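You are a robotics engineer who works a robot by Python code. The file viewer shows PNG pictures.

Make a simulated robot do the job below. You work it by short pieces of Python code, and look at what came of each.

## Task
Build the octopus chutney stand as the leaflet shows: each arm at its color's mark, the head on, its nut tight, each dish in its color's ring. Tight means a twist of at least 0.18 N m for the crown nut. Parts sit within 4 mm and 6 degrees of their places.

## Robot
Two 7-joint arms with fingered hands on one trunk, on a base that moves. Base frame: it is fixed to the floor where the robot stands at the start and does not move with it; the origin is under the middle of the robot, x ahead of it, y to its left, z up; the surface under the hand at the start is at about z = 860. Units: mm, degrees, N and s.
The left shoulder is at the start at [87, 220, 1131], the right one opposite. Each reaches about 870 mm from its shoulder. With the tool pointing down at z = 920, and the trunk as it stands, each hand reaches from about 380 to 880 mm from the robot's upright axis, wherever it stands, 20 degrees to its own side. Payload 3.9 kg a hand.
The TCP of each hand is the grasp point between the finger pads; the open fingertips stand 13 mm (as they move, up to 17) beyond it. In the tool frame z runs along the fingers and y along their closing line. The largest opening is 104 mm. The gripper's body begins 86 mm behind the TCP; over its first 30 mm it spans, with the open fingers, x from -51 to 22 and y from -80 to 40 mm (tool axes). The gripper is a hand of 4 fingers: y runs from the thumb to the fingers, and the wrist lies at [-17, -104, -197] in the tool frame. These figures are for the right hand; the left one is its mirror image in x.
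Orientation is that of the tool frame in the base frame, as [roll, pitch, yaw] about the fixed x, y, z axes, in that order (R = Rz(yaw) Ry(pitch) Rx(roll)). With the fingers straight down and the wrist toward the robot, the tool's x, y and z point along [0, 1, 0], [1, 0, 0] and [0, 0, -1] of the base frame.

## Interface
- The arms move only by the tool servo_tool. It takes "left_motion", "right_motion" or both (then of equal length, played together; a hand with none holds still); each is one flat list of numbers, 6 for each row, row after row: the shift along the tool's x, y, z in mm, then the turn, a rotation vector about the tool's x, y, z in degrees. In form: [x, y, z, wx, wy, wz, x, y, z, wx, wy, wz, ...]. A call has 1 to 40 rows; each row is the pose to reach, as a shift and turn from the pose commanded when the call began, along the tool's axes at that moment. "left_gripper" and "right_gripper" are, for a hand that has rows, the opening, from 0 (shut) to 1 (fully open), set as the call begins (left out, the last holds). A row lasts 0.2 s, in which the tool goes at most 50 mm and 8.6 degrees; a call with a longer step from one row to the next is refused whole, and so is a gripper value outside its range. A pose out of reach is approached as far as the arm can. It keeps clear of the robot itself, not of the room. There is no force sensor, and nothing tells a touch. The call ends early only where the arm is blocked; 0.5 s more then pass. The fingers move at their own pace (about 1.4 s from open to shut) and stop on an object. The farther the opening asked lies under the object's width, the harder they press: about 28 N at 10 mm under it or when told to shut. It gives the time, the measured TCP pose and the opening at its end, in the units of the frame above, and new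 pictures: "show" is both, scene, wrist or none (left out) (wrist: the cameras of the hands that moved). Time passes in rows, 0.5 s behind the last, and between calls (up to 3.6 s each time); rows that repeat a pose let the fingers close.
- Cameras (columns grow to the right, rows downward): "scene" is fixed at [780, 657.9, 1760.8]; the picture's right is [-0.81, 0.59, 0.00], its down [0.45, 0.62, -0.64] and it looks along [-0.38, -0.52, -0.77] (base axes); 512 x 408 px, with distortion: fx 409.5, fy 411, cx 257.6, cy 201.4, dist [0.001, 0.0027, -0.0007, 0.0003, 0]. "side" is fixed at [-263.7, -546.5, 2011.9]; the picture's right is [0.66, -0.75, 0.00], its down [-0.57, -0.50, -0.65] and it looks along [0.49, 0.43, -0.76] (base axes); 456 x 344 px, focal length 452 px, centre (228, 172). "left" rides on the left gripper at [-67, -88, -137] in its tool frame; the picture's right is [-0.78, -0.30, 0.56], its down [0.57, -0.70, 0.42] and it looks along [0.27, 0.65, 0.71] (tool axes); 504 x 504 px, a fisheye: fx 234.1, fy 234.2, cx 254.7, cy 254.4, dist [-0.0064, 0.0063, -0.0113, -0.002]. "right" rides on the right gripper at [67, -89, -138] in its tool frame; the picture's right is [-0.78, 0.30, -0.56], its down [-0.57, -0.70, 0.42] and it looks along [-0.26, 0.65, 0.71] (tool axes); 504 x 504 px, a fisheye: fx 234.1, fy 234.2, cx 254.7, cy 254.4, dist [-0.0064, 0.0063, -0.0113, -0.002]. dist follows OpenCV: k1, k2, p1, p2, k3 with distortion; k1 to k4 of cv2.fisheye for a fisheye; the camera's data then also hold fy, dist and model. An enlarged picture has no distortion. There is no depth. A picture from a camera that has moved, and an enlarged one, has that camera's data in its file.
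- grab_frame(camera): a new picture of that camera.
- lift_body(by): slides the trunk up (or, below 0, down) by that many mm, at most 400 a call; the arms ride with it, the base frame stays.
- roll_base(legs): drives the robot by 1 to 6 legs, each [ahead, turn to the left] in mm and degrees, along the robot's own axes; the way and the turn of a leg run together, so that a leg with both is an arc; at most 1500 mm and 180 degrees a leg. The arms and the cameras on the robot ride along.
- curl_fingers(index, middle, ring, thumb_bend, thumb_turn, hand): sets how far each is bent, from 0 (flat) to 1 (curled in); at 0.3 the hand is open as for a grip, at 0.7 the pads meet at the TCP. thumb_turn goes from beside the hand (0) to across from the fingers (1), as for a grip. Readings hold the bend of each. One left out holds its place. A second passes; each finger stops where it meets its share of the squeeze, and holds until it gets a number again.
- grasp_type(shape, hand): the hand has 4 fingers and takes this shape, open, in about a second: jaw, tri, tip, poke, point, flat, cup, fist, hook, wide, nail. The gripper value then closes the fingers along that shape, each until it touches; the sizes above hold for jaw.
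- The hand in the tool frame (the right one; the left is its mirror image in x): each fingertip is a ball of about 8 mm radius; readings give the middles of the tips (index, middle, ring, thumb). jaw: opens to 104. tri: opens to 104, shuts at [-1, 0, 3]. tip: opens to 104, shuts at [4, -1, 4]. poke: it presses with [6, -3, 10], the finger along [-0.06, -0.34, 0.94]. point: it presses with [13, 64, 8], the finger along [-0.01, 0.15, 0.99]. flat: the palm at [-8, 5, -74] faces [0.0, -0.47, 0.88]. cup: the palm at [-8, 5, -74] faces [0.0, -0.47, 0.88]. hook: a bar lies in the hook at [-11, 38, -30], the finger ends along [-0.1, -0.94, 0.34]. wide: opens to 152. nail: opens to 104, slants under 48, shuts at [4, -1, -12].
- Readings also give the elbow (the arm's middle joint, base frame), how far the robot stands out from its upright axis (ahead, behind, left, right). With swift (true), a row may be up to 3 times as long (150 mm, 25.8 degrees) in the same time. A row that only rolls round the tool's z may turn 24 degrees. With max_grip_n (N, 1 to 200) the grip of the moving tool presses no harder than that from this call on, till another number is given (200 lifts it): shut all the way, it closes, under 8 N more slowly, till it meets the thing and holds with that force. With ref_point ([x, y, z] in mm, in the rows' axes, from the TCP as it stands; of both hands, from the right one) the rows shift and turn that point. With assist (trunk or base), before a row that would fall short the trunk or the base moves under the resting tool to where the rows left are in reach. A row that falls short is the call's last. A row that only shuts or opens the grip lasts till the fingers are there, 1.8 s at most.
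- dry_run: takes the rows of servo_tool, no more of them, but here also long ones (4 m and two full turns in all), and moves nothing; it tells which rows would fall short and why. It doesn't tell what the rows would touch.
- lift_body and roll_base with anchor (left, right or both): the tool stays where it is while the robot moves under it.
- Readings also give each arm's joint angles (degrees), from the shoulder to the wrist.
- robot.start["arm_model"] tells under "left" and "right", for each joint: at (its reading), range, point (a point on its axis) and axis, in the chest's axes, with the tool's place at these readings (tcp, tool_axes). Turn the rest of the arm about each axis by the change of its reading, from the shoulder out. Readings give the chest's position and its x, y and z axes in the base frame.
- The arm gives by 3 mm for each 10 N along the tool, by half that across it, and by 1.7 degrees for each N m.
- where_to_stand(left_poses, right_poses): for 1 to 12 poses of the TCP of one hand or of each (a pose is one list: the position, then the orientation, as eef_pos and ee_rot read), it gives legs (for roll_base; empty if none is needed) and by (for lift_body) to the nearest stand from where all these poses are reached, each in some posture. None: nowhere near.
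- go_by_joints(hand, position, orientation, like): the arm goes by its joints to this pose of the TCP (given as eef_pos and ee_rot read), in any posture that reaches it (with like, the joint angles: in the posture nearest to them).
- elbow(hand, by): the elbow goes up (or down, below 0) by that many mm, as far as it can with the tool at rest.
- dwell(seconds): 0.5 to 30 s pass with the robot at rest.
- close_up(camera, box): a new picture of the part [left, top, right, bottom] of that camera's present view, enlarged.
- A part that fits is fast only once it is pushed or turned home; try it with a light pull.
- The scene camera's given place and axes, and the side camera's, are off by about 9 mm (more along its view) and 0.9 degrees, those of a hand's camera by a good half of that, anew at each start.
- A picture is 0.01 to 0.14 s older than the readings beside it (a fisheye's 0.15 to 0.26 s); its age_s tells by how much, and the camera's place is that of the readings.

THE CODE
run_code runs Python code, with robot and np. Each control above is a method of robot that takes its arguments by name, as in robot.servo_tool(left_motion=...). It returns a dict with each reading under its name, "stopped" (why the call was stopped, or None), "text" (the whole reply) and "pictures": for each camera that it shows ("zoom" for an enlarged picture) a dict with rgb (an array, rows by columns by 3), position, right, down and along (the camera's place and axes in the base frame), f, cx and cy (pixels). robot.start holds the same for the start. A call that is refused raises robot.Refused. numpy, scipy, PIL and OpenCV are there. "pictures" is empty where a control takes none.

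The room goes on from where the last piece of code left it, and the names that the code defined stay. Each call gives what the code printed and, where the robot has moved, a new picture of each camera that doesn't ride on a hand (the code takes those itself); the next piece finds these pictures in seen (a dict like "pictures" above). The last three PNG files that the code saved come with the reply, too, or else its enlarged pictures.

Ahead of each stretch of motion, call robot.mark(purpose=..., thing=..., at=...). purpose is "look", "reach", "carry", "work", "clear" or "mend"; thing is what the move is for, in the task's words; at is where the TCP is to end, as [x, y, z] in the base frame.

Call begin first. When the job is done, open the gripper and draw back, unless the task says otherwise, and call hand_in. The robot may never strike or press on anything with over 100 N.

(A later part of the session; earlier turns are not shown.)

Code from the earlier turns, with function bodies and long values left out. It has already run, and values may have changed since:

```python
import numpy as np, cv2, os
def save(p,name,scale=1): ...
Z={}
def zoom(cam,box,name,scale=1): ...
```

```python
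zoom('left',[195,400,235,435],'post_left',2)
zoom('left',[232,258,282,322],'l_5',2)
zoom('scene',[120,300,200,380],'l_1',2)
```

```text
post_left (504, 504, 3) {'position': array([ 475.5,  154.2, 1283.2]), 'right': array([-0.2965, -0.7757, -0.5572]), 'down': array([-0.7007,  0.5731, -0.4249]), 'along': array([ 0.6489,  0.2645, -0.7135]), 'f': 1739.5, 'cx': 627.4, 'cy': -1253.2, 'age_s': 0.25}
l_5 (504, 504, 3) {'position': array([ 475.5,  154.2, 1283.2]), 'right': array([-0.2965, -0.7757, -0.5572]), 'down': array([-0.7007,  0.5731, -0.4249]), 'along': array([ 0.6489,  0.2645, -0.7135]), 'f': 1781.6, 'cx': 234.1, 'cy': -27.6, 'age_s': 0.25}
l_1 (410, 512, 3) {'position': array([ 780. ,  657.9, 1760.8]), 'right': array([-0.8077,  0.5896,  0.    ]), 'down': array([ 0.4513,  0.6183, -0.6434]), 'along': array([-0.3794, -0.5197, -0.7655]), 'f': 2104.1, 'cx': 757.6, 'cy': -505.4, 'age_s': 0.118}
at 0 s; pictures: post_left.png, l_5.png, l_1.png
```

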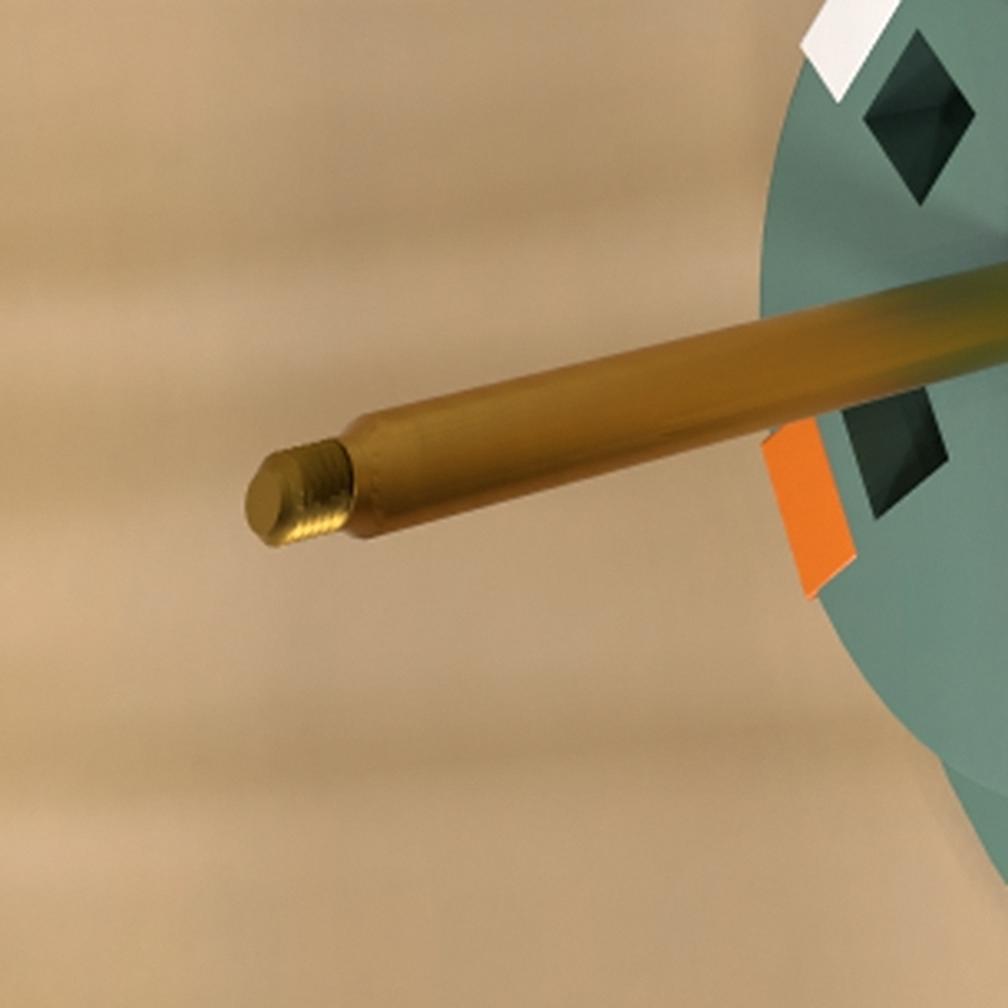

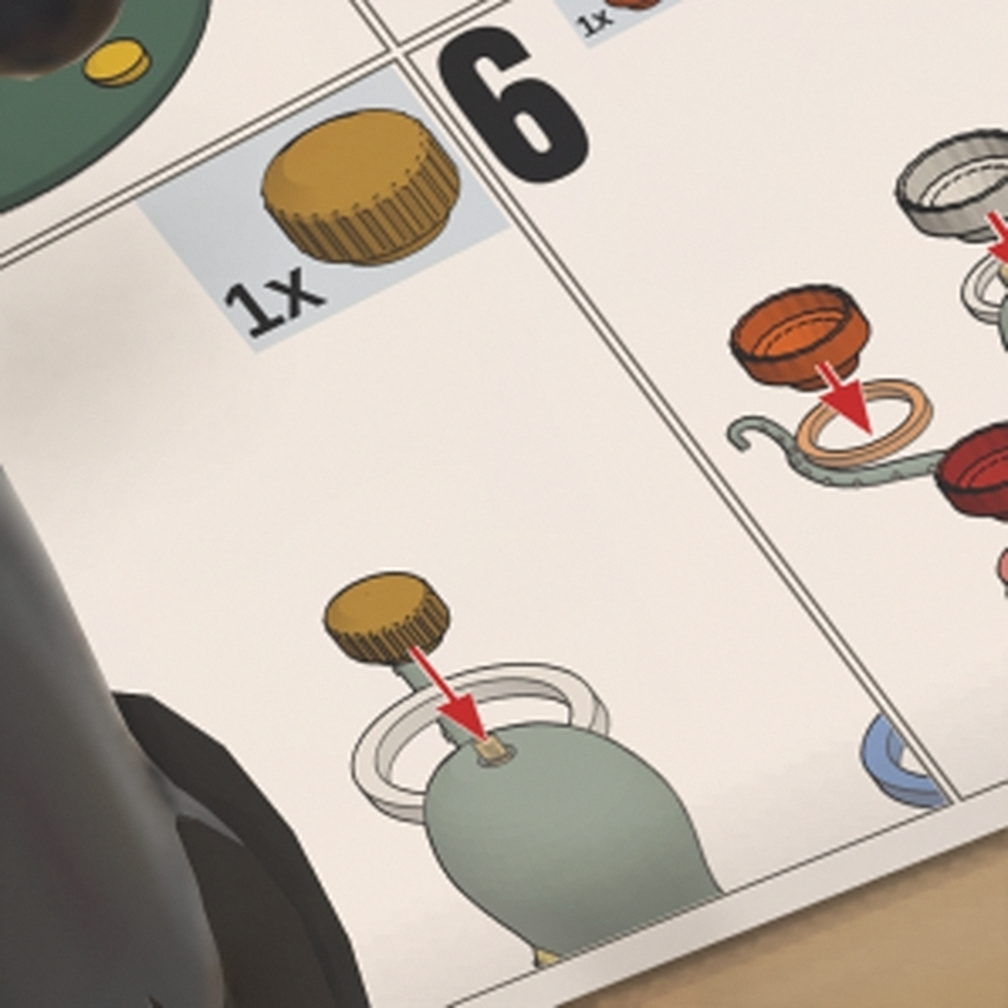

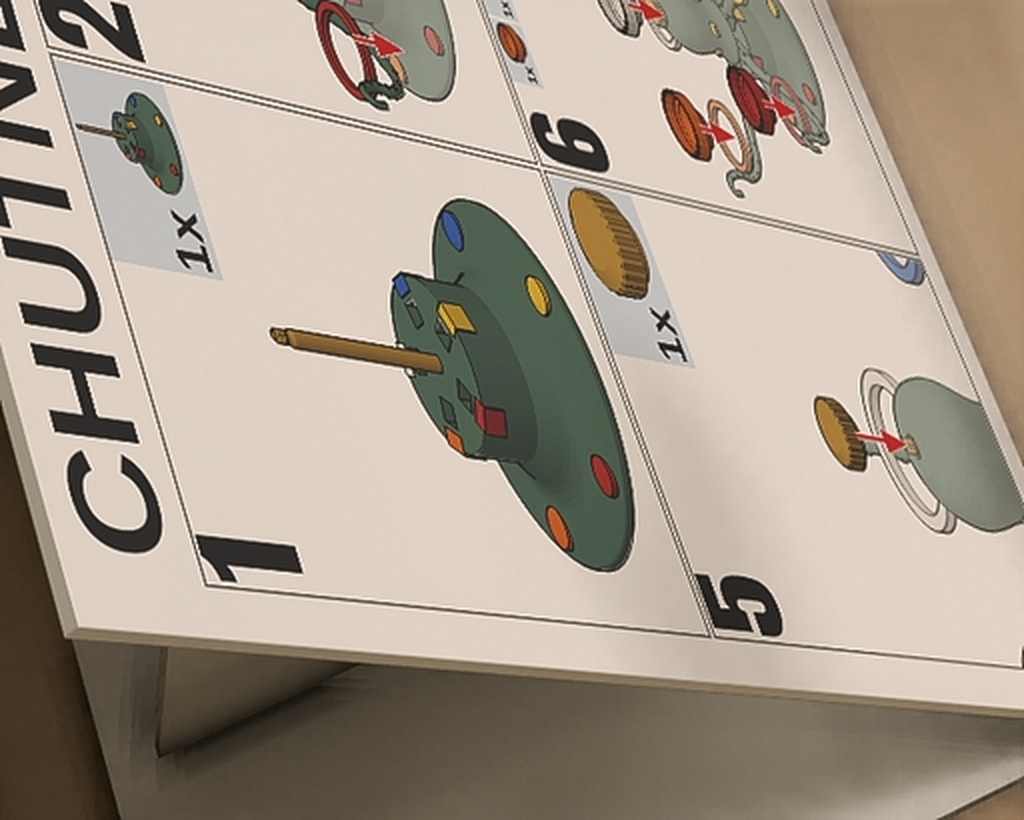

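```python
from scipy.spatial.transform import Rotation as Rot
from scipy.optimize import least_squares
np.set_printoptions(precision=2,suppress=True,linewidth=160)
def camR(p):
    R=np.stack([p['right'],p['down'],p['along']],1)
    u,s,vt=np.linalg.svd(R); return u@vt
def pix2n(p,uv):
    uv=np.atleast_2d(np.array(uv,float))
    fy=p.get('fy',p['f'])
    K=np.array([[p['f'],0,p['cx']],[0,fy,p['cy']],[0,0,1.]])
    if p.get('model')=='fisheye':
        xd=(uv[:,0]-p['cx'])/p['f']; yd=(uv[:,1]-p['cy'])/fy
        td=np.hypot(xd,yd); t=td.copy(); k=p['dist']
        for _ in range(20):
            t=td/(1+k[0]*t**2+k[1]*t**4+k[2]*t**6+k[3]*t**8)
        s=np.sin(t)/np.maximum(td,1e-9)
        return np.stack([xd*s,yd*s,np.cos(t)],1)
    if 'dist' in p:
        n=cv2.undistortPoints(uv.reshape(-1,1,2),K,np.array(p['dist'],float)).reshape(-1,2)
    else:
        n=np.stack([(uv[:,0]-p['cx'])/p['f'],(uv[:,1]-p['cy'])/fy],1)
    d=np.c_[n,np.ones(len(n))]
    return d/np.linalg.norm(d,axis=1,keepdims=True)
def n2pix(p,Xc):
    Xc=np.atleast_2d(Xc); fy=p.get('fy',p['f'])
    if p.get('model')=='fisheye':
        r=np.hypot(Xc[:,0],Xc[:,1]); t=np.arctan2(r,Xc[:,2]); k=p['dist']
        td=t*(1+k[0]*t**2+k[1]*t**4+k[2]*t**6+k[3]*t**8); s=td/np.maximum(r,1e-9)
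        return np.stack([p['cx']+p['f']*Xc[:,0]*s,p['cy']+fy*Xc[:,1]*s],1)
    x=Xc[:,0]/Xc[:,2]; y=Xc[:,1]/Xc[:,2]
    if 'dist' in p:
        k1,k2,p1,p2,k3=p['dist']; r2=x*x+y*y; c=1+k1*r2+k2*r2**2+k3*r2**3
        x,y=x*c+2*p1*x*y+p2*(r2+2*x*x),y*c+p1*(r2+2*y*y)+2*p2*x*y
    return np.stack([p['cx']+p['f']*x,p['cy']+fy*y],1)
CORR={c:np.zeros(6) for c in ['scene','side','left','right']}
def campose(p,corr=None):
    c=CORR[p['cam']] if corr is None else corr
    R=camR(p)
    return p['position']+R@c[:3], R@Rot.from_rotvec(np.radians(c[3:])).as_matrix()
def ray(p,uv):
    o,R=campose(p); return o,(pix2n(p,uv)@R.T)
def proj(p,X,corr=None):
    o,R=campose(p,corr); return n2pix(p,(np.atleast_2d(X)-o)@R)
def onz(p,uv,z):
    o,d=ray(p,uv); return o+d*((z-o[2])/d[:,2:3])
def tri(obs):
    A=np.zeros((3,3));b=np.zeros(3);L=[]
    for p,uv in obs:
        o,d=ray(p,uv); d=d[0]; M=np.eye(3)-np.outer(d,d); A+=M;b+=M@o;L.append((M,o))
    X=np.linalg.solve(A,b)
    return X,[round(float(np.linalg.norm(M@(X-o))),2) for M,o in L]
for k,p in Z.items():
    if k.startswith('l_') and k!='l_1': p['cam']='left'
    elif k=='l_1': p['cam']='scene'
    else:
        for c in CORR:
            if c in k: p['cam']=c
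def zoom(cam,box,name,scale=2,sv=True):
    r=robot.close_up(camera=cam,box=[float(b) for b in box])
    p=r['pictures']['zoom']; p['cam']=cam; Z[name]=p
    if sv: save(p,name+'.png',scale)
    return p
def h(u,v,s=2): return ((u+.5)/s-.5,(v+.5)/s-.5)
pts={'postbase':[('base_scene',539,309),('base_side',423,306),('base_left',459,449)],
'posttop':[('base_scene',575,95),('base_left',153,525)],
'hy':[('base_scene',512,218),('base_side',445,347),('base_left',533,466)],
'hb':[('base_scene',439,298),('base_side',489,303),('base_left',489,352)],
'hw':[('base_scene',503,396),('base_side',445,265),('base_left',412,374)],
'ho':[('base_scene',616,374),('base_side',372,286)],
'hr':[('base_scene',621,263),('base_side',372,337),('base_left',476,562)],
'doty':[('base_scene',449,150),('base_side',505,557),('base_left',801,464)],
'headtop':[('rack_scene',773,310),('rack_side',217,399),('rack_right',245,975)],
'ringy':[('rack_scene',587,530),('rack_side',282,191),('rack_right',512,355)],
'ringo':[('rack_scene',521,361),('rack_side',389,244),('rack_right',694,488)],
'ringw':[('rack_scene',472,273),('rack_side',496,354),('rack_right',872,628)],
'blocky':[('rack_scene',404,597),('rack_side',393,124),('rack_right',726,208)],
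'nut':[('nut_scene',465,375),('nut_right',553,470)],
}
for k,o in pts.items():
    print(k,*tri([(Z[n],h(u,v)) for n,u,v in o]))
```

```text
postbase [499.54 409.86 942.16] [5.85, 6.04, 10.02]
posttop [ 502.47  408.82 1046.87] [6.82, 6.82]
hy [490.65 390.18 941.91] [5.87, 6.16, 10.07]
hb [515.04 394.82 942.1 ] [5.38, 6.05, 9.55]
hw [518.19 419.68 941.79] [5.75, 5.61, 9.39]
ho [489.35 428.55 939.06] [1.33, 1.33]
hr [478.44 412.31 941.32] [6.42, 6.12, 10.5]
doty [472.11 350.72 885.8 ] [6.69, 7.33, 11.61]
headtop [ 374.39 -150.24  956.35] [6.27, 4.06, 8.27]
ringy [500.56 -93.08 947.63] [2.91, 3.4, 5.4]
ringo [ 486.19 -164.03  980.07] [3.48, 4.54, 6.15]
ringw [ 473.34 -235.42  969.82] [4.93, 4.9, 7.17]
blocky [ 576.42 -107.22  944.26] [1.39, 3.64, 4.16]
nut [ 606.31 -215.94  900.1 ] [0.24, 0.24]
at 0 s; pictures: none, as the robot has not moved
```

```python
zoom('right',[20,30,200,250],'leaf_right',2)
zoom('right',[165,320,295,480],'rack2_right',2)
zoom('left',[400,130,504,340],'rack_left',2)
```

```text
at 0 s; pictures: leaf_right.png, rack2_right.png, rack_left.png
```

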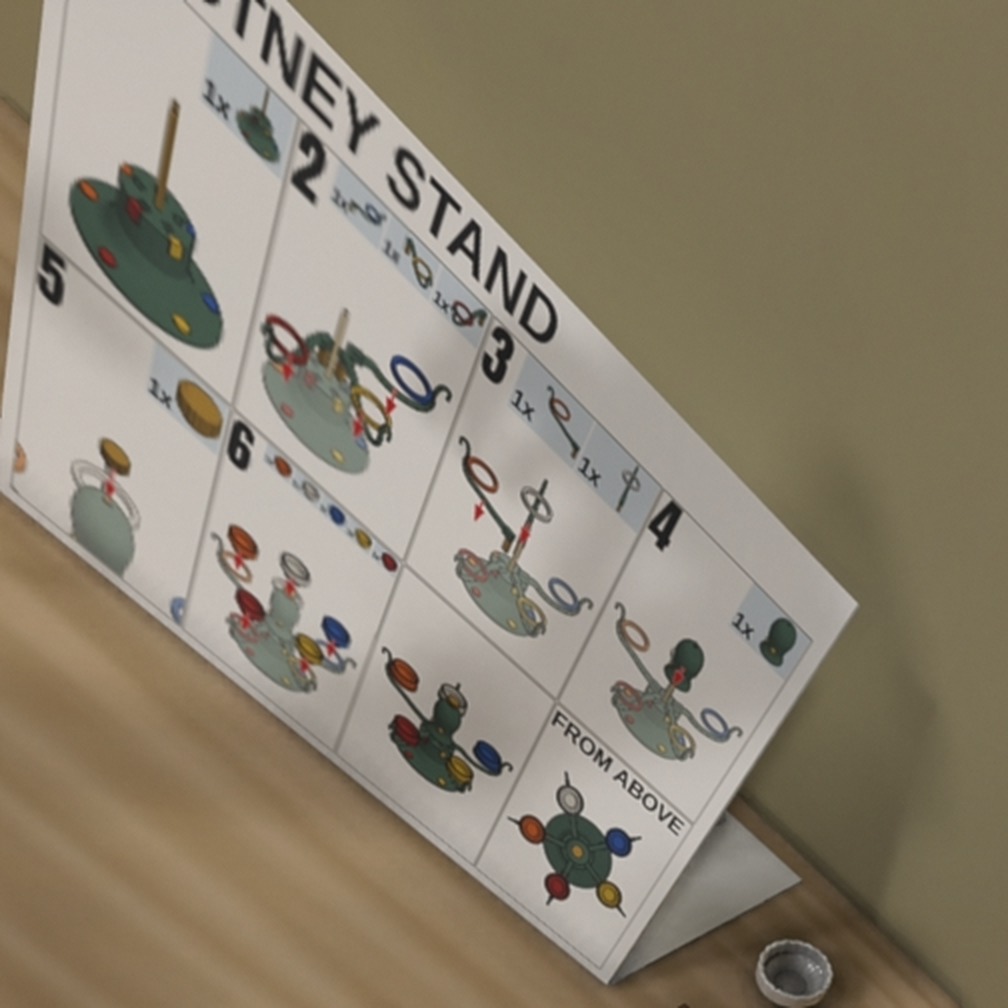

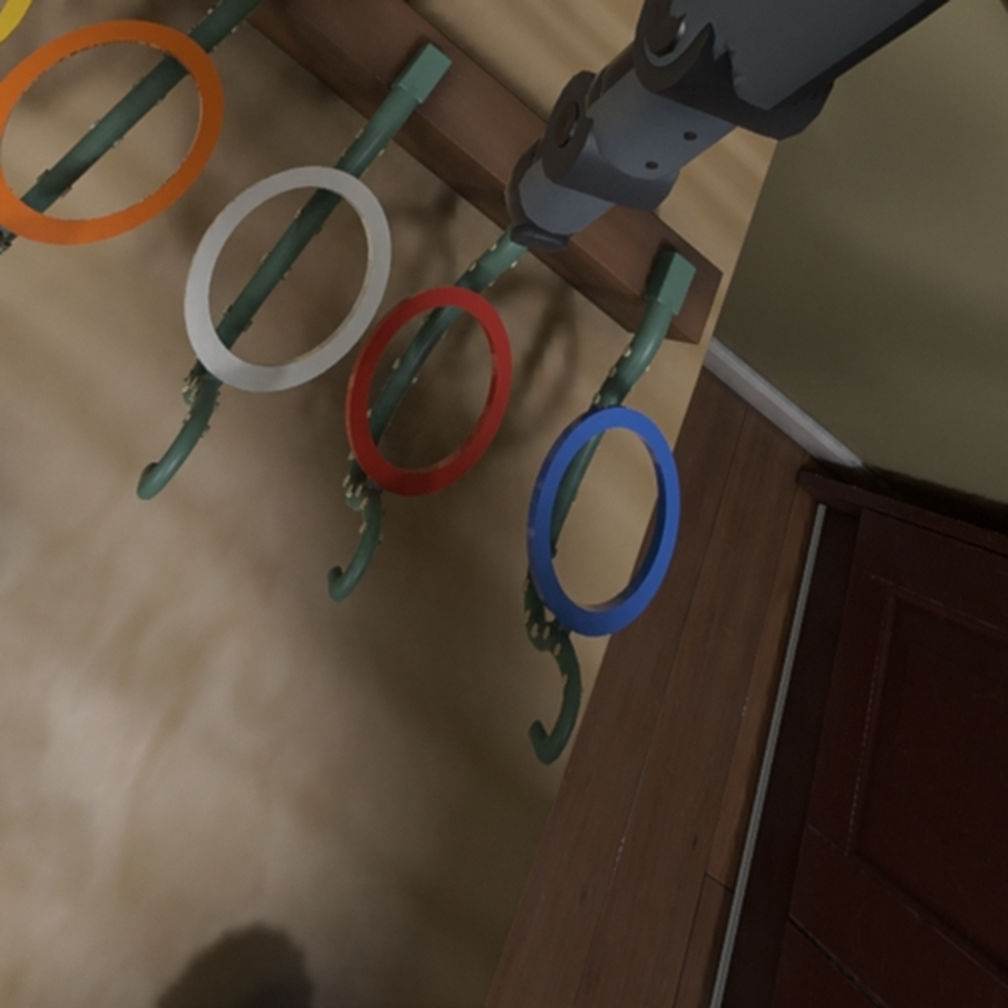

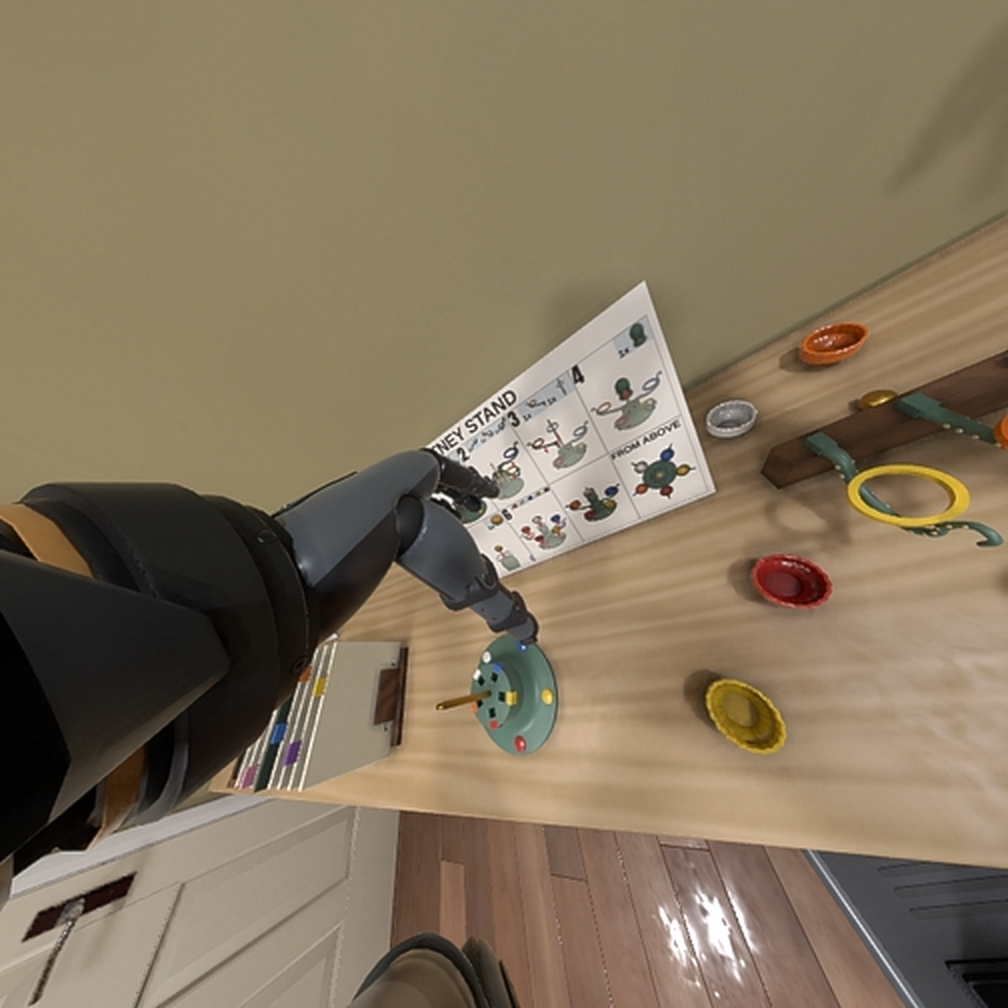

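```python
zoom('scene',[60,165,185,285],'leaf1_scene',2)
zoom('scene',[95,280,240,408],'leaf2_scene',2)
zoom('side',[200,20,330,165],'leaf_side',2)
```

```text
at 0 s; pictures: leaf1_scene.png, leaf2_scene.png, leaf_side.png
```

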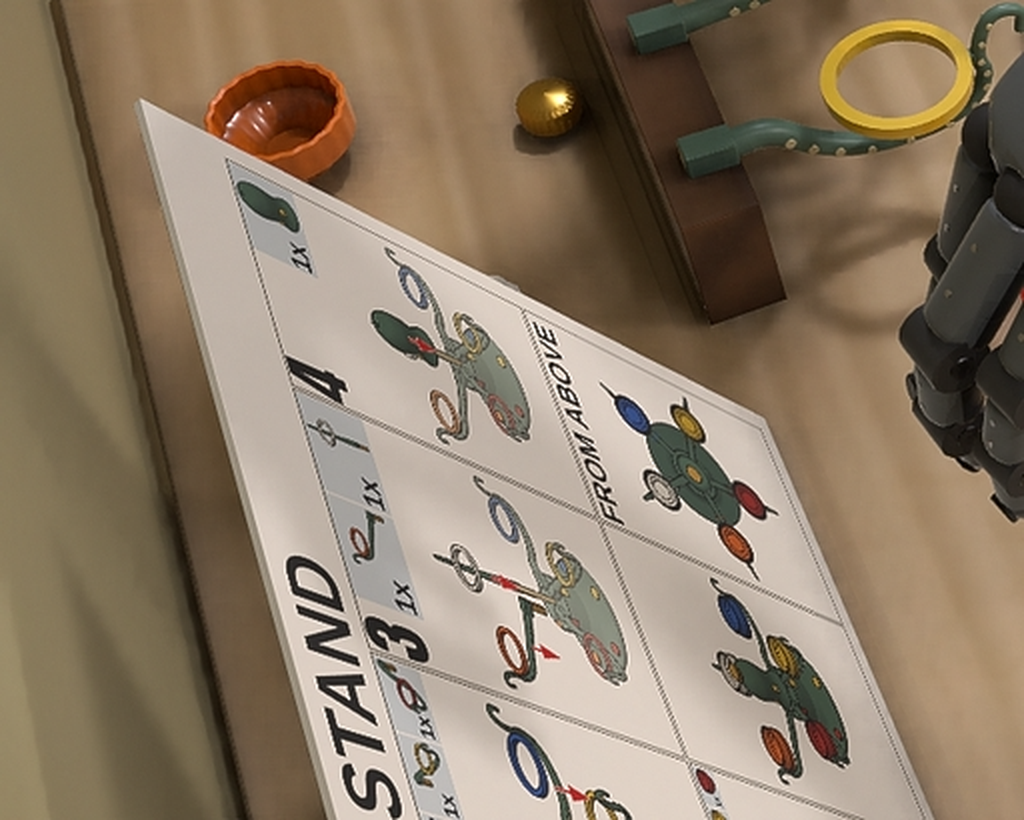

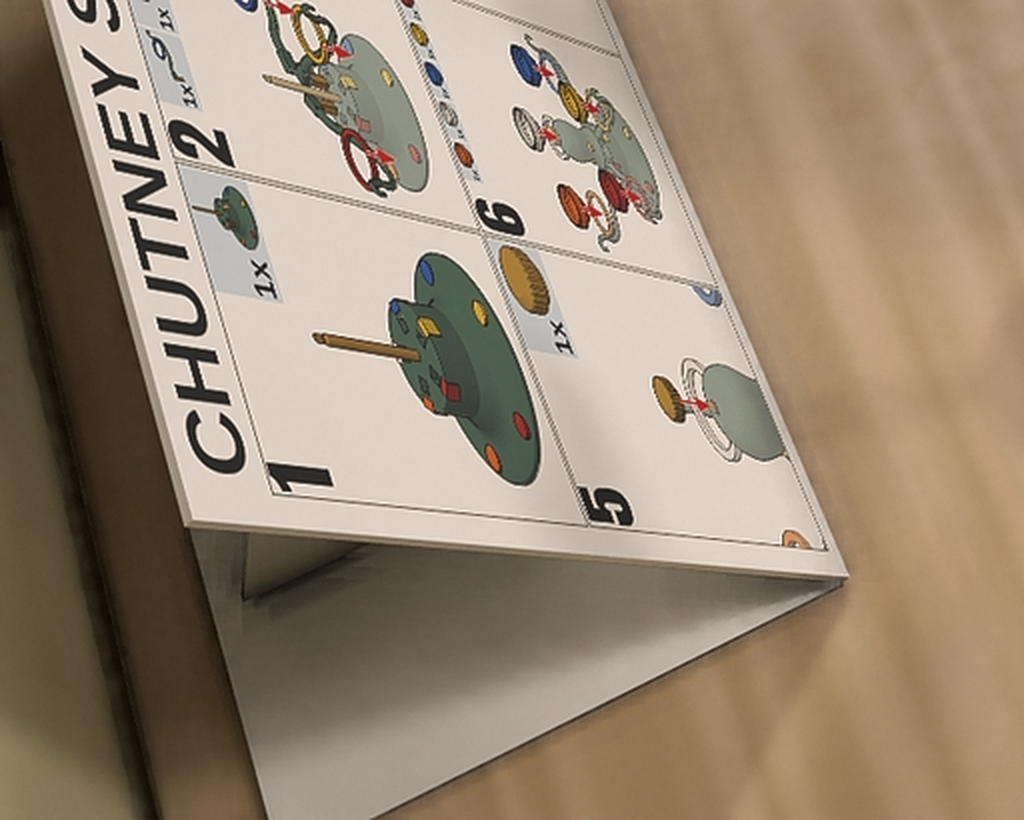

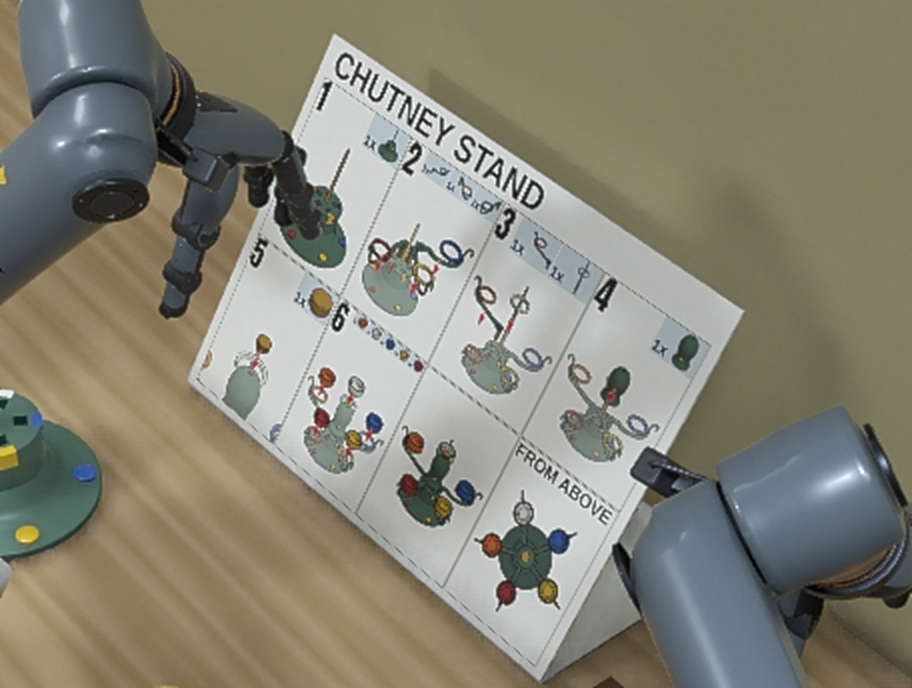

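```python
OBS={k:list(v) for k,v in pts.items() if not k.startswith('ring')}
OBS.update({
'Ltr':[('l_c',458,74),('leaf_right',858,604),('leaf1_scene',142,100),('leaf_side',744,310)],
'Lbr':[('l_f',861,765),('leaf_right',609,983),('leaf1_scene',764,418),('leaf_side',541,682),('rack_right',598,115),('rack_side',290,92)],
'Ltl':[('leaf2_scene',190,521),('leaf_side',334,35)],
'Lbl':[('leaf2_scene',847,575),('leaf_side',189,381)],
'G1':[('l_d',304,311),('leaf_right',232,408),('leaf2_scene',482,233),('leaf_side',338,302),('l_1',542,168)],
'G2':[('l_d',772,60),('leaf_right',403,565),('leaf1_scene',688,760),('leaf_side',427,367)],
'G3':[('l_b',819,819),('leaf_right',556,701),('leaf1_scene',600,520),('leaf_side',519,437)],
'Gn':[('l_f',423,630),('leaf_right',578,851),('leaf1_scene',693,473),('leaf_side',526,556)],
'Gt3':[('l_b',524,216),('leaf_right',662,494),('leaf1_scene',297,391)],
'rackA':[('rack_right',714,145),('rack_side',381,87),('rack_scene',388,690)],
'rackB':[('rack_right',644,189),('rack_side',337,114),('rack_scene',451,654)],
'blockw':[('rack_scene',307,370),('rack2_right',424,70)],
'blockb':[('rack_scene',224,173),('rack2_right',675,279)],
'blocko':[('rack_scene',353,477),('rack_right',866,328)],
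'dotb':[('base_scene',233,381),('base_side',634,418)],
'dotw':[('base_scene',411,677),('base_left',444,231)],
'doto':[('base_scene',750,607),('base_side',285,366)],
'dotr':[('base_scene',757,278),('base_left',642,745)],
})
OBS['rackA']=OBS['rackA'][:2]
OBS['rackB']=OBS['rackB'][:2]
CAMS=['scene','side','left','right']
def BA(OBS,extra=None,verbose=True):
    names=list(OBS)
    X0=np.array([tri([(Z[n],h(u,v)) for n,u,v in OBS[k]])[0] for k in names])
    x0=np.r_[np.concatenate([CORR[c] for c in CAMS]),X0.ravel()]
    def res(x,det=False):
        C={c:x[6*i:6*i+6] for i,c in enumerate(CAMS)}; X=x[24:].reshape(-1,3); r=[];D=[]
        for k,P in zip(names,X):
            for n,u,v in OBS[k]:
                e=(proj(Z[n],P,C[Z[n]['cam']])[0]-h(u,v))/0.6
                r+=list(e); D.append((k,n,e))
        for c in CAMS:
            s=1 if c in('scene','side') else .55
            r+=list(C[c][:3]/(np.array([5,5,8])*s))+list(C[c][3:]/(.55*s))
        P=dict(zip(names,X))
        if extra: r+=list(extra(P,C))
        return (C,P,D) if det else np.array(r)
    s=least_squares(res,x0,loss='soft_l1',f_scale=2)
    C,P,D=res(s.x,True)
    if verbose:
        print('cost',s.cost)
        for c in C: print(c,C[c])
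        for k,n,e in D:
            if np.linalg.norm(e)>2: print('  big',k,n,e*.6)
    return C,P
def extra(P,C):
    r=[]
    for g in (['hy','hb','hw','ho','hr'],['doty','dotb','dotw','doto','dotr'],['blocky','blocko','blockw','blockb'],['Ltr','Ltl'],['Lbr','Lbl']):
        z=np.array([P[k][2] for k in g]); r+=list((z-z.mean())/0.3)
    r+=list((P['posttop'][:2]-P['postbase'][:2])/0.5)
    return r
C,P=BA(OBS,extra)
for k in P: print(k,P[k])
```

```text
cost 42.33178495346411
scene [-1.55  7.35 -2.67 -0.68 -0.05  0.07]
side [-0.66  1.43 -0.52  0.14  0.01 -0.13]
left [ 2.52 -1.26 -7.66 -0.25  0.19 -0.34]
right [-1.46 -1.72 -1.38 -0.03  0.09  0.2 ]
  big G1 leaf_side [ 1.1  -1.81]
  big Gt3 l_b [0.3  1.85]
  big Gt3 leaf_right [ 0.64 -1.85]
  big Gt3 leaf1_scene [-1.8  -1.26]
postbase [503.47 419.39 928.81]
posttop [ 503.77  419.05 1031.12]
hy [494.31 399.29 928.3 ]
hb [519.42 404.34 928.32]
hw [522.47 429.79 928.27]
ho [499.28 440.56 928.21]
hr [481.72 421.7  928.23]
doty [475.5  358.58 870.97]
headtop [ 379.23 -144.5   943.15]
blocky [ 586.51 -100.12  929.51]
nut [ 616.31 -216.8   875.27]
Ltr [ 764.69  -41.78 1121.94]
Lbr [618.38 -16.86 863.92]
Ltl [ 836.35  368.28 1121.93]
Lbl [689.6  392.79 864.  ]
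G1 [737.67 275.26 982.04]
G2 [720.83 176.57 982.37]
G3 [703.9   78.55 983.08]
Gn [661.26  34.95 923.01]
Gt3 [ 768.21   67.04 1094.96]
rackA [612.43 -75.75 917.45]
rackB [581.16 -70.08 917.96]
blockw [ 559.76 -246.32  929.58]
blockb [ 532.8  -393.16  929.57]
blocko [ 572.58 -173.8   929.65]
dotb [552.58 374.   871.  ]
dotw [561.49 451.71 870.85]
doto [490.55 484.49 870.95]
dotr [437.25 426.7  870.73]
at 0 s; pictures: none, as the robot has not moved
```

```python
for c in C: CORR[c]=C[c].copy()
P0=dict(P)
FULL={c:dict(robot.start['pictures'][c],cam=c) for c in CAMS}
def grab(cam):
    p=robot.grab_frame(camera=cam)['pictures'][cam]; p['cam']=cam; FULL[cam]=p; return p
def zoomat(cam,X,half,name,sv=True,scale=2,fresh=True):
    p=grab(cam) if fresh else FULL[cam]
    uv=proj(p,X)[0]; H,W=p['rgb'].shape[:2]
    hx=half*max(1,W/H); hy=half
    box=[max(0,uv[0]-hx),max(0,uv[1]-hy),min(W,uv[0]+hx),min(H,uv[1]+hy)]
    return zoom(cam,box,name,scale,sv)
zoomat('scene',[530,-140,930],30,'a1_scene')
zoomat('scene',[490,-350,930],28,'a2_scene')
zoomat('right',[570,-135,930],38,'a1_right')
```

```text
at 0 s; pictures: a1_scene.png, a2_scene.png, a1_right.png
```

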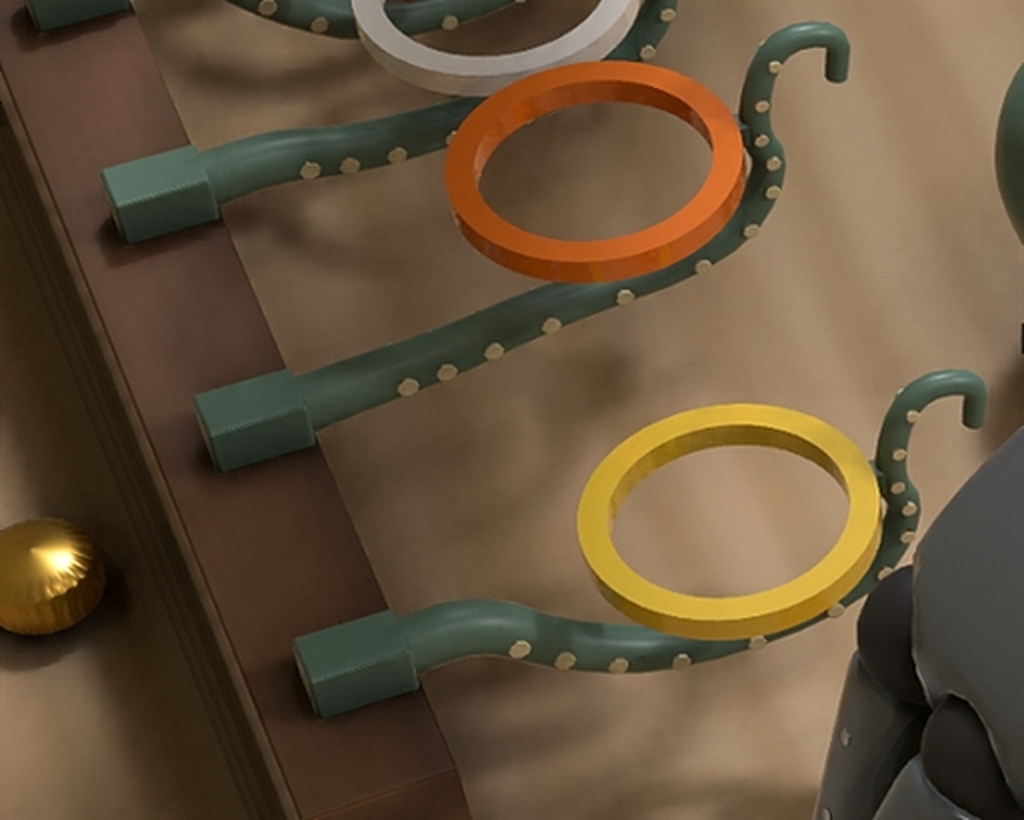

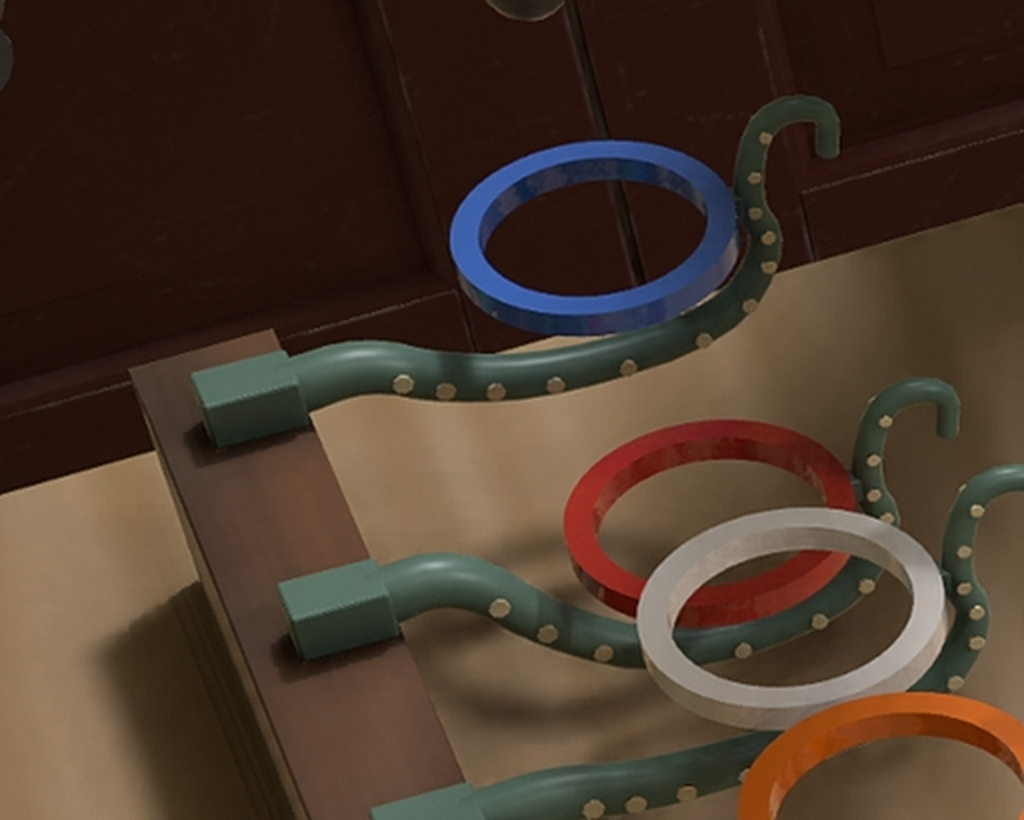

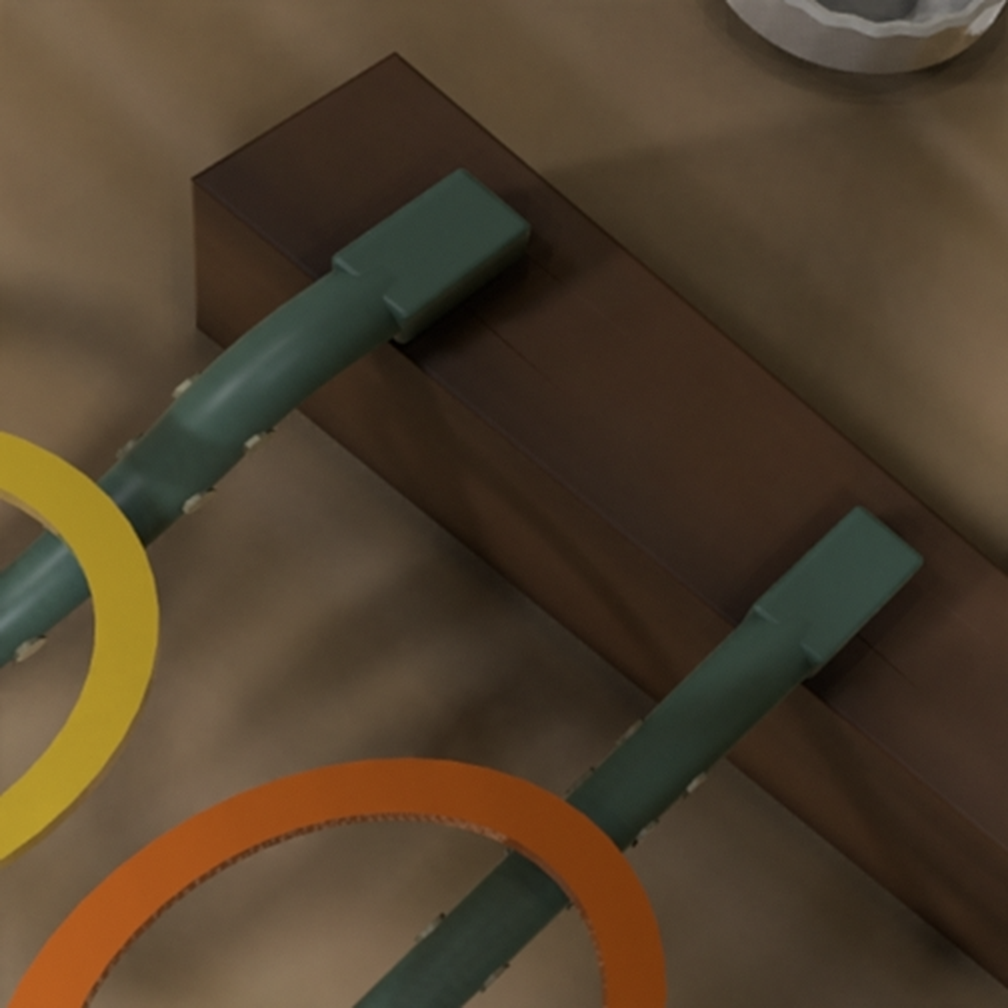

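```python
def oz(n,u,v,z): return onz(Z[n],h(u,v),z)[0]
zt=929.5
print('yellow block top, right cam')
cs=[oz('a1_right',*uv,zt) for uv in [(463,168),(531,228),(405,317),(331,260)]]
print(np.array(cs)); print([np.linalg.norm(cs[i]-cs[(i+1)%4]).round(1) for i in range(4)])
cs=[oz('a1_right',*uv,zt) for uv in [(861,505),(924,559),(820,667),(751,609)]]
print(np.array(cs)); print([np.linalg.norm(cs[i]-cs[(i+1)%4]).round(1) for i in range(4)])
print('block bottom', tri([(Z['a1_right'],h(463,168)),(Z['a1_scene'],h(310,683))]))
print('rack top', tri([(Z['a1_right'],h(193,178)),(Z['a1_scene'],h(456,768))]))
# rings : fit circles to the outer top edge
def circ_fit(obs,x0):
    def res(x):
        r=[]
        for n,uvs in obs:
            Q=np.array([oz(n,u,v,x[2]) for u,v in uvs]); r+=list(np.hypot(Q[:,0]-x[0],Q[:,1]-x[1])-x[3])
        return r
    s=least_squares(res,x0); return s.x,np.abs(s.fun).max()
print('Y',circ_fit([('a1_scene',[(577,520),(745,404),(880,500),(640,432),(830,425)]),('rack_right',[(377,378),(530,268),(631,343),(485,454)]),('rack_side',[(221,194),(283,146),(342,190)])],[510,-88,935,33]))
print('O',circ_fit([('a1_scene',[(445,175),(605,61),(744,155),(500,90),(700,87)]),('rack_right',[(568,515),(725,388),(806,468),(660,601)]),('rack_side',[(326,245),(388,194),(452,243)])],[495,-160,965,33]))
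print('W',circ_fit([('a2_scene',[(637,625),(810,507),(945,600)]),('rack_right',[(770,650),(895,527),(966,598),(845,741)]),('rack_side',[(431,355),(495,303),(561,352)])],[480,-230,960,33]))
print('R',circ_fit([('a2_scene',[(563,522),(728,419),(857,503)]),('rack2_right',[(346,412),(450,287),(512,358),(413,495)])],[470,-300,935,33]))
print('B',circ_fit([('a2_scene',[(450,240),(606,140),(738,222)]),('rack2_right',[(529,538),(614,406),(680,502),(595,635)])],[450,-380,955,33]))
print('holes')
for nm,uvs in dict(b=[(416,273),(464,277),(462,323),(414,319)],w=[(488,366),(533,382),(518,426),(472,410)],o=[(612,341),(650,371),(620,406),(583,376)],r=[(628,233),(654,271),(615,293),(589,256)]).items():
    cs=[oz('base_scene',*uv,928.3) for uv in uvs]; c=np.mean(cs,0); d=c-P0['postbase']
    print(nm,c,np.hypot(d[0],d[1]).round(1),np.degrees(np.arctan2(d[1],d[0])).round(1),[np.linalg.norm(cs[i]-cs[(i+1)%4]).round(1) for i in range(4)])
for k in ['doty','dotb','dotw','doto','dotr']:
    d=P0[k]-P0['postbase']; print(k,np.hypot(d[0],d[1]).round(1),np.degrees(np.arctan2(d[1],d[0])).round(1))
print('dishes')
print('red',tri([(Z['rack_side'],h(91,167)),(Z['left0'],h(913,617)),(Z['right0'],h(55,562))]))
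print('yel',tri([(FULL['side'],(204,171)),(Z['left0'],h(836,794)),(FULL['scene'],(259.5,222.5))]))
print('whi',tri([(Z['left0'],h(858,375)),(Z['right0'],h(306,467))]))
print('ora',tri([(Z['rack_side'],h(772,189)),(Z['left0'],h(924,303)),(Z['right0'],h(444,548))]))
print('blue',oz('rack_scene',716,100,886))
print('table corners',oz('rack_scene',811,26,860),oz('rack_scene',0,256,860),onz(FULL['scene'],(53,145),860),onz(FULL['scene'],(418,407),860),onz(FULL['side'],(437,222),860))
```

```text
yellow block top, right cam
[[ 597.92  -96.43  929.5 ]
 [ 595.34 -108.87  929.5 ]
 [ 575.47 -104.92  929.5 ]
 [ 577.28  -92.81  929.5 ]]
[np.float64(12.7), np.float64(20.3), np.float64(12.2), np.float64(21.0)]
[[ 584.26 -170.02  929.5 ]
 [ 581.92 -182.21  929.5 ]
 [ 561.17 -178.69  929.5 ]
 [ 563.6  -166.07  929.5 ]]
[np.float64(12.4), np.float64(21.0), np.float64(12.8), np.float64(21.0)]
block bottom (array([597.67, -96.58, 930.15]), [0.01, 0.01])
rack top (array([581.64, -69.88, 918.41]), [0.19, 0.19])
Y (array([508.96, -86.04, 932.24,  30.55]), np.float64(0.6100290092889651))
O (array([ 494.27, -158.74,  965.42,   30.41]), np.float64(1.0997233275651048))
W (array([ 480.64, -232.32,  954.03,   30.71]), np.float64(0.6373893536701054))
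R (array([ 467.8 , -306.65,  920.05,   30.84]), np.float64(0.6659999224410527))
B (array([ 453.28, -380.42,  941.55,   31.06]), np.float64(1.0762974594585408))
holes
b [519.46 404.26 928.3 ] 22.0 -43.4 [np.float64(10.6), np.float64(10.7), np.float64(10.5), np.float64(10.7)]
w [522.33 429.9  928.3 ] 21.6 29.1 [np.float64(10.3), np.float64(10.6), np.float64(10.4), np.float64(10.7)]
o [499.15 440.57 928.3 ] 21.6 101.5 [np.float64(10.4), np.float64(10.6), np.float64(10.1), np.float64(10.5)]
r [481.68 421.84 928.3 ] 21.9 173.6 [np.float64(10.3), np.float64(10.4), np.float64(10.1), np.float64(10.6)]
doty 66.9 -114.7
dotb 66.9 -42.7
dotw 66.4 29.1
doto 66.4 101.2
dotr 66.6 173.7
dishes
red (array([486.7 ,  18.4 , 887.26]), [1.26, 0.57, 1.4])
yel (array([403.18, 144.71, 887.19]), [0.73, 1.38, 1.12])
whi (array([ 699.7 , -106.85,  885.98]), [0.47, 0.47])
ora (array([ 713.8 , -259.78,  887.44]), [1.27, 0.52, 1.48])
blue [ 291.82 -352.89  886.  ]
table corners [ 202.78 -407.37  860.  ] [ 628.67 -488.46  860.  ] [[ 743.04 -507.26  860.  ]] [[406.29 687.64 860.  ]] [[ 743.18 -513.19  860.  ]]
at 0 s; pictures: none, as the robot has not moved
```

```python
save(grab('scene'),'scene_full.png',2); save(grab('side'),'side_full.png',2)
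zoom('side',[0,130,290,344],'body_side',2)
print(robot.start['text'][:1500])
```

```text
time_s: 0.0
left_eef_pos: [563.4, 222.7, 1146.0]
left_ee_rot: [180.0, -0.1, 90.0]
left_gripper_width: 103.6
left_shape: jaw
left_bend: [0.3, 0.3, 0.3, 0.3, 0.98]
left_fingertips: [[-11.8, 59.2, 3.3], [10.6, 60.5, 3.5], [35.4, 59.5, 0.3], [-0.5, -59.6, 0.5]]
left_joint angles: [56.2, 49.8, -11.4, 116.0, 55.2, -115.2, 44.1]
left_elbow: [307.3, 396.9, 1068.1]
right_eef_pos: [556.9, -237.5, 1117.8]
right_ee_rot: [-179.9, 0.0, 89.9]
right_gripper_width: 103.7
right_shape: jaw
right_bend: [0.3, 0.3, 0.3, 0.3, 0.98]
right_fingertips: [[12.3, 58.7, 3.3], [-10.7, 60.4, 4.2], [-35.6, 59.8, 0.3], [0.6, -59.2, 1.3]]
right_joint angles: [72.3, 88.4, -45.3, 123.5, 81.3, -80.9, 55.4]
right_elbow: [202.9, -477.0, 1200.4]
trunk travel left (down, up): [-575.0, 365.0]
robot x, y, heading: [-1.7, -1.0, -0.0]
stands out: [641.0, 235.0, 477.0, 547.0]
chest position: [0.5, 0.5, 1121.7]
chest axes: [[1.0, 0.0, -0.0002], [0.0, 1.0, 0.0], [0.0002, 0.0, 1.0]]
at 0 s; pictures: scene_full.png, side_full.png, body_side.png
```

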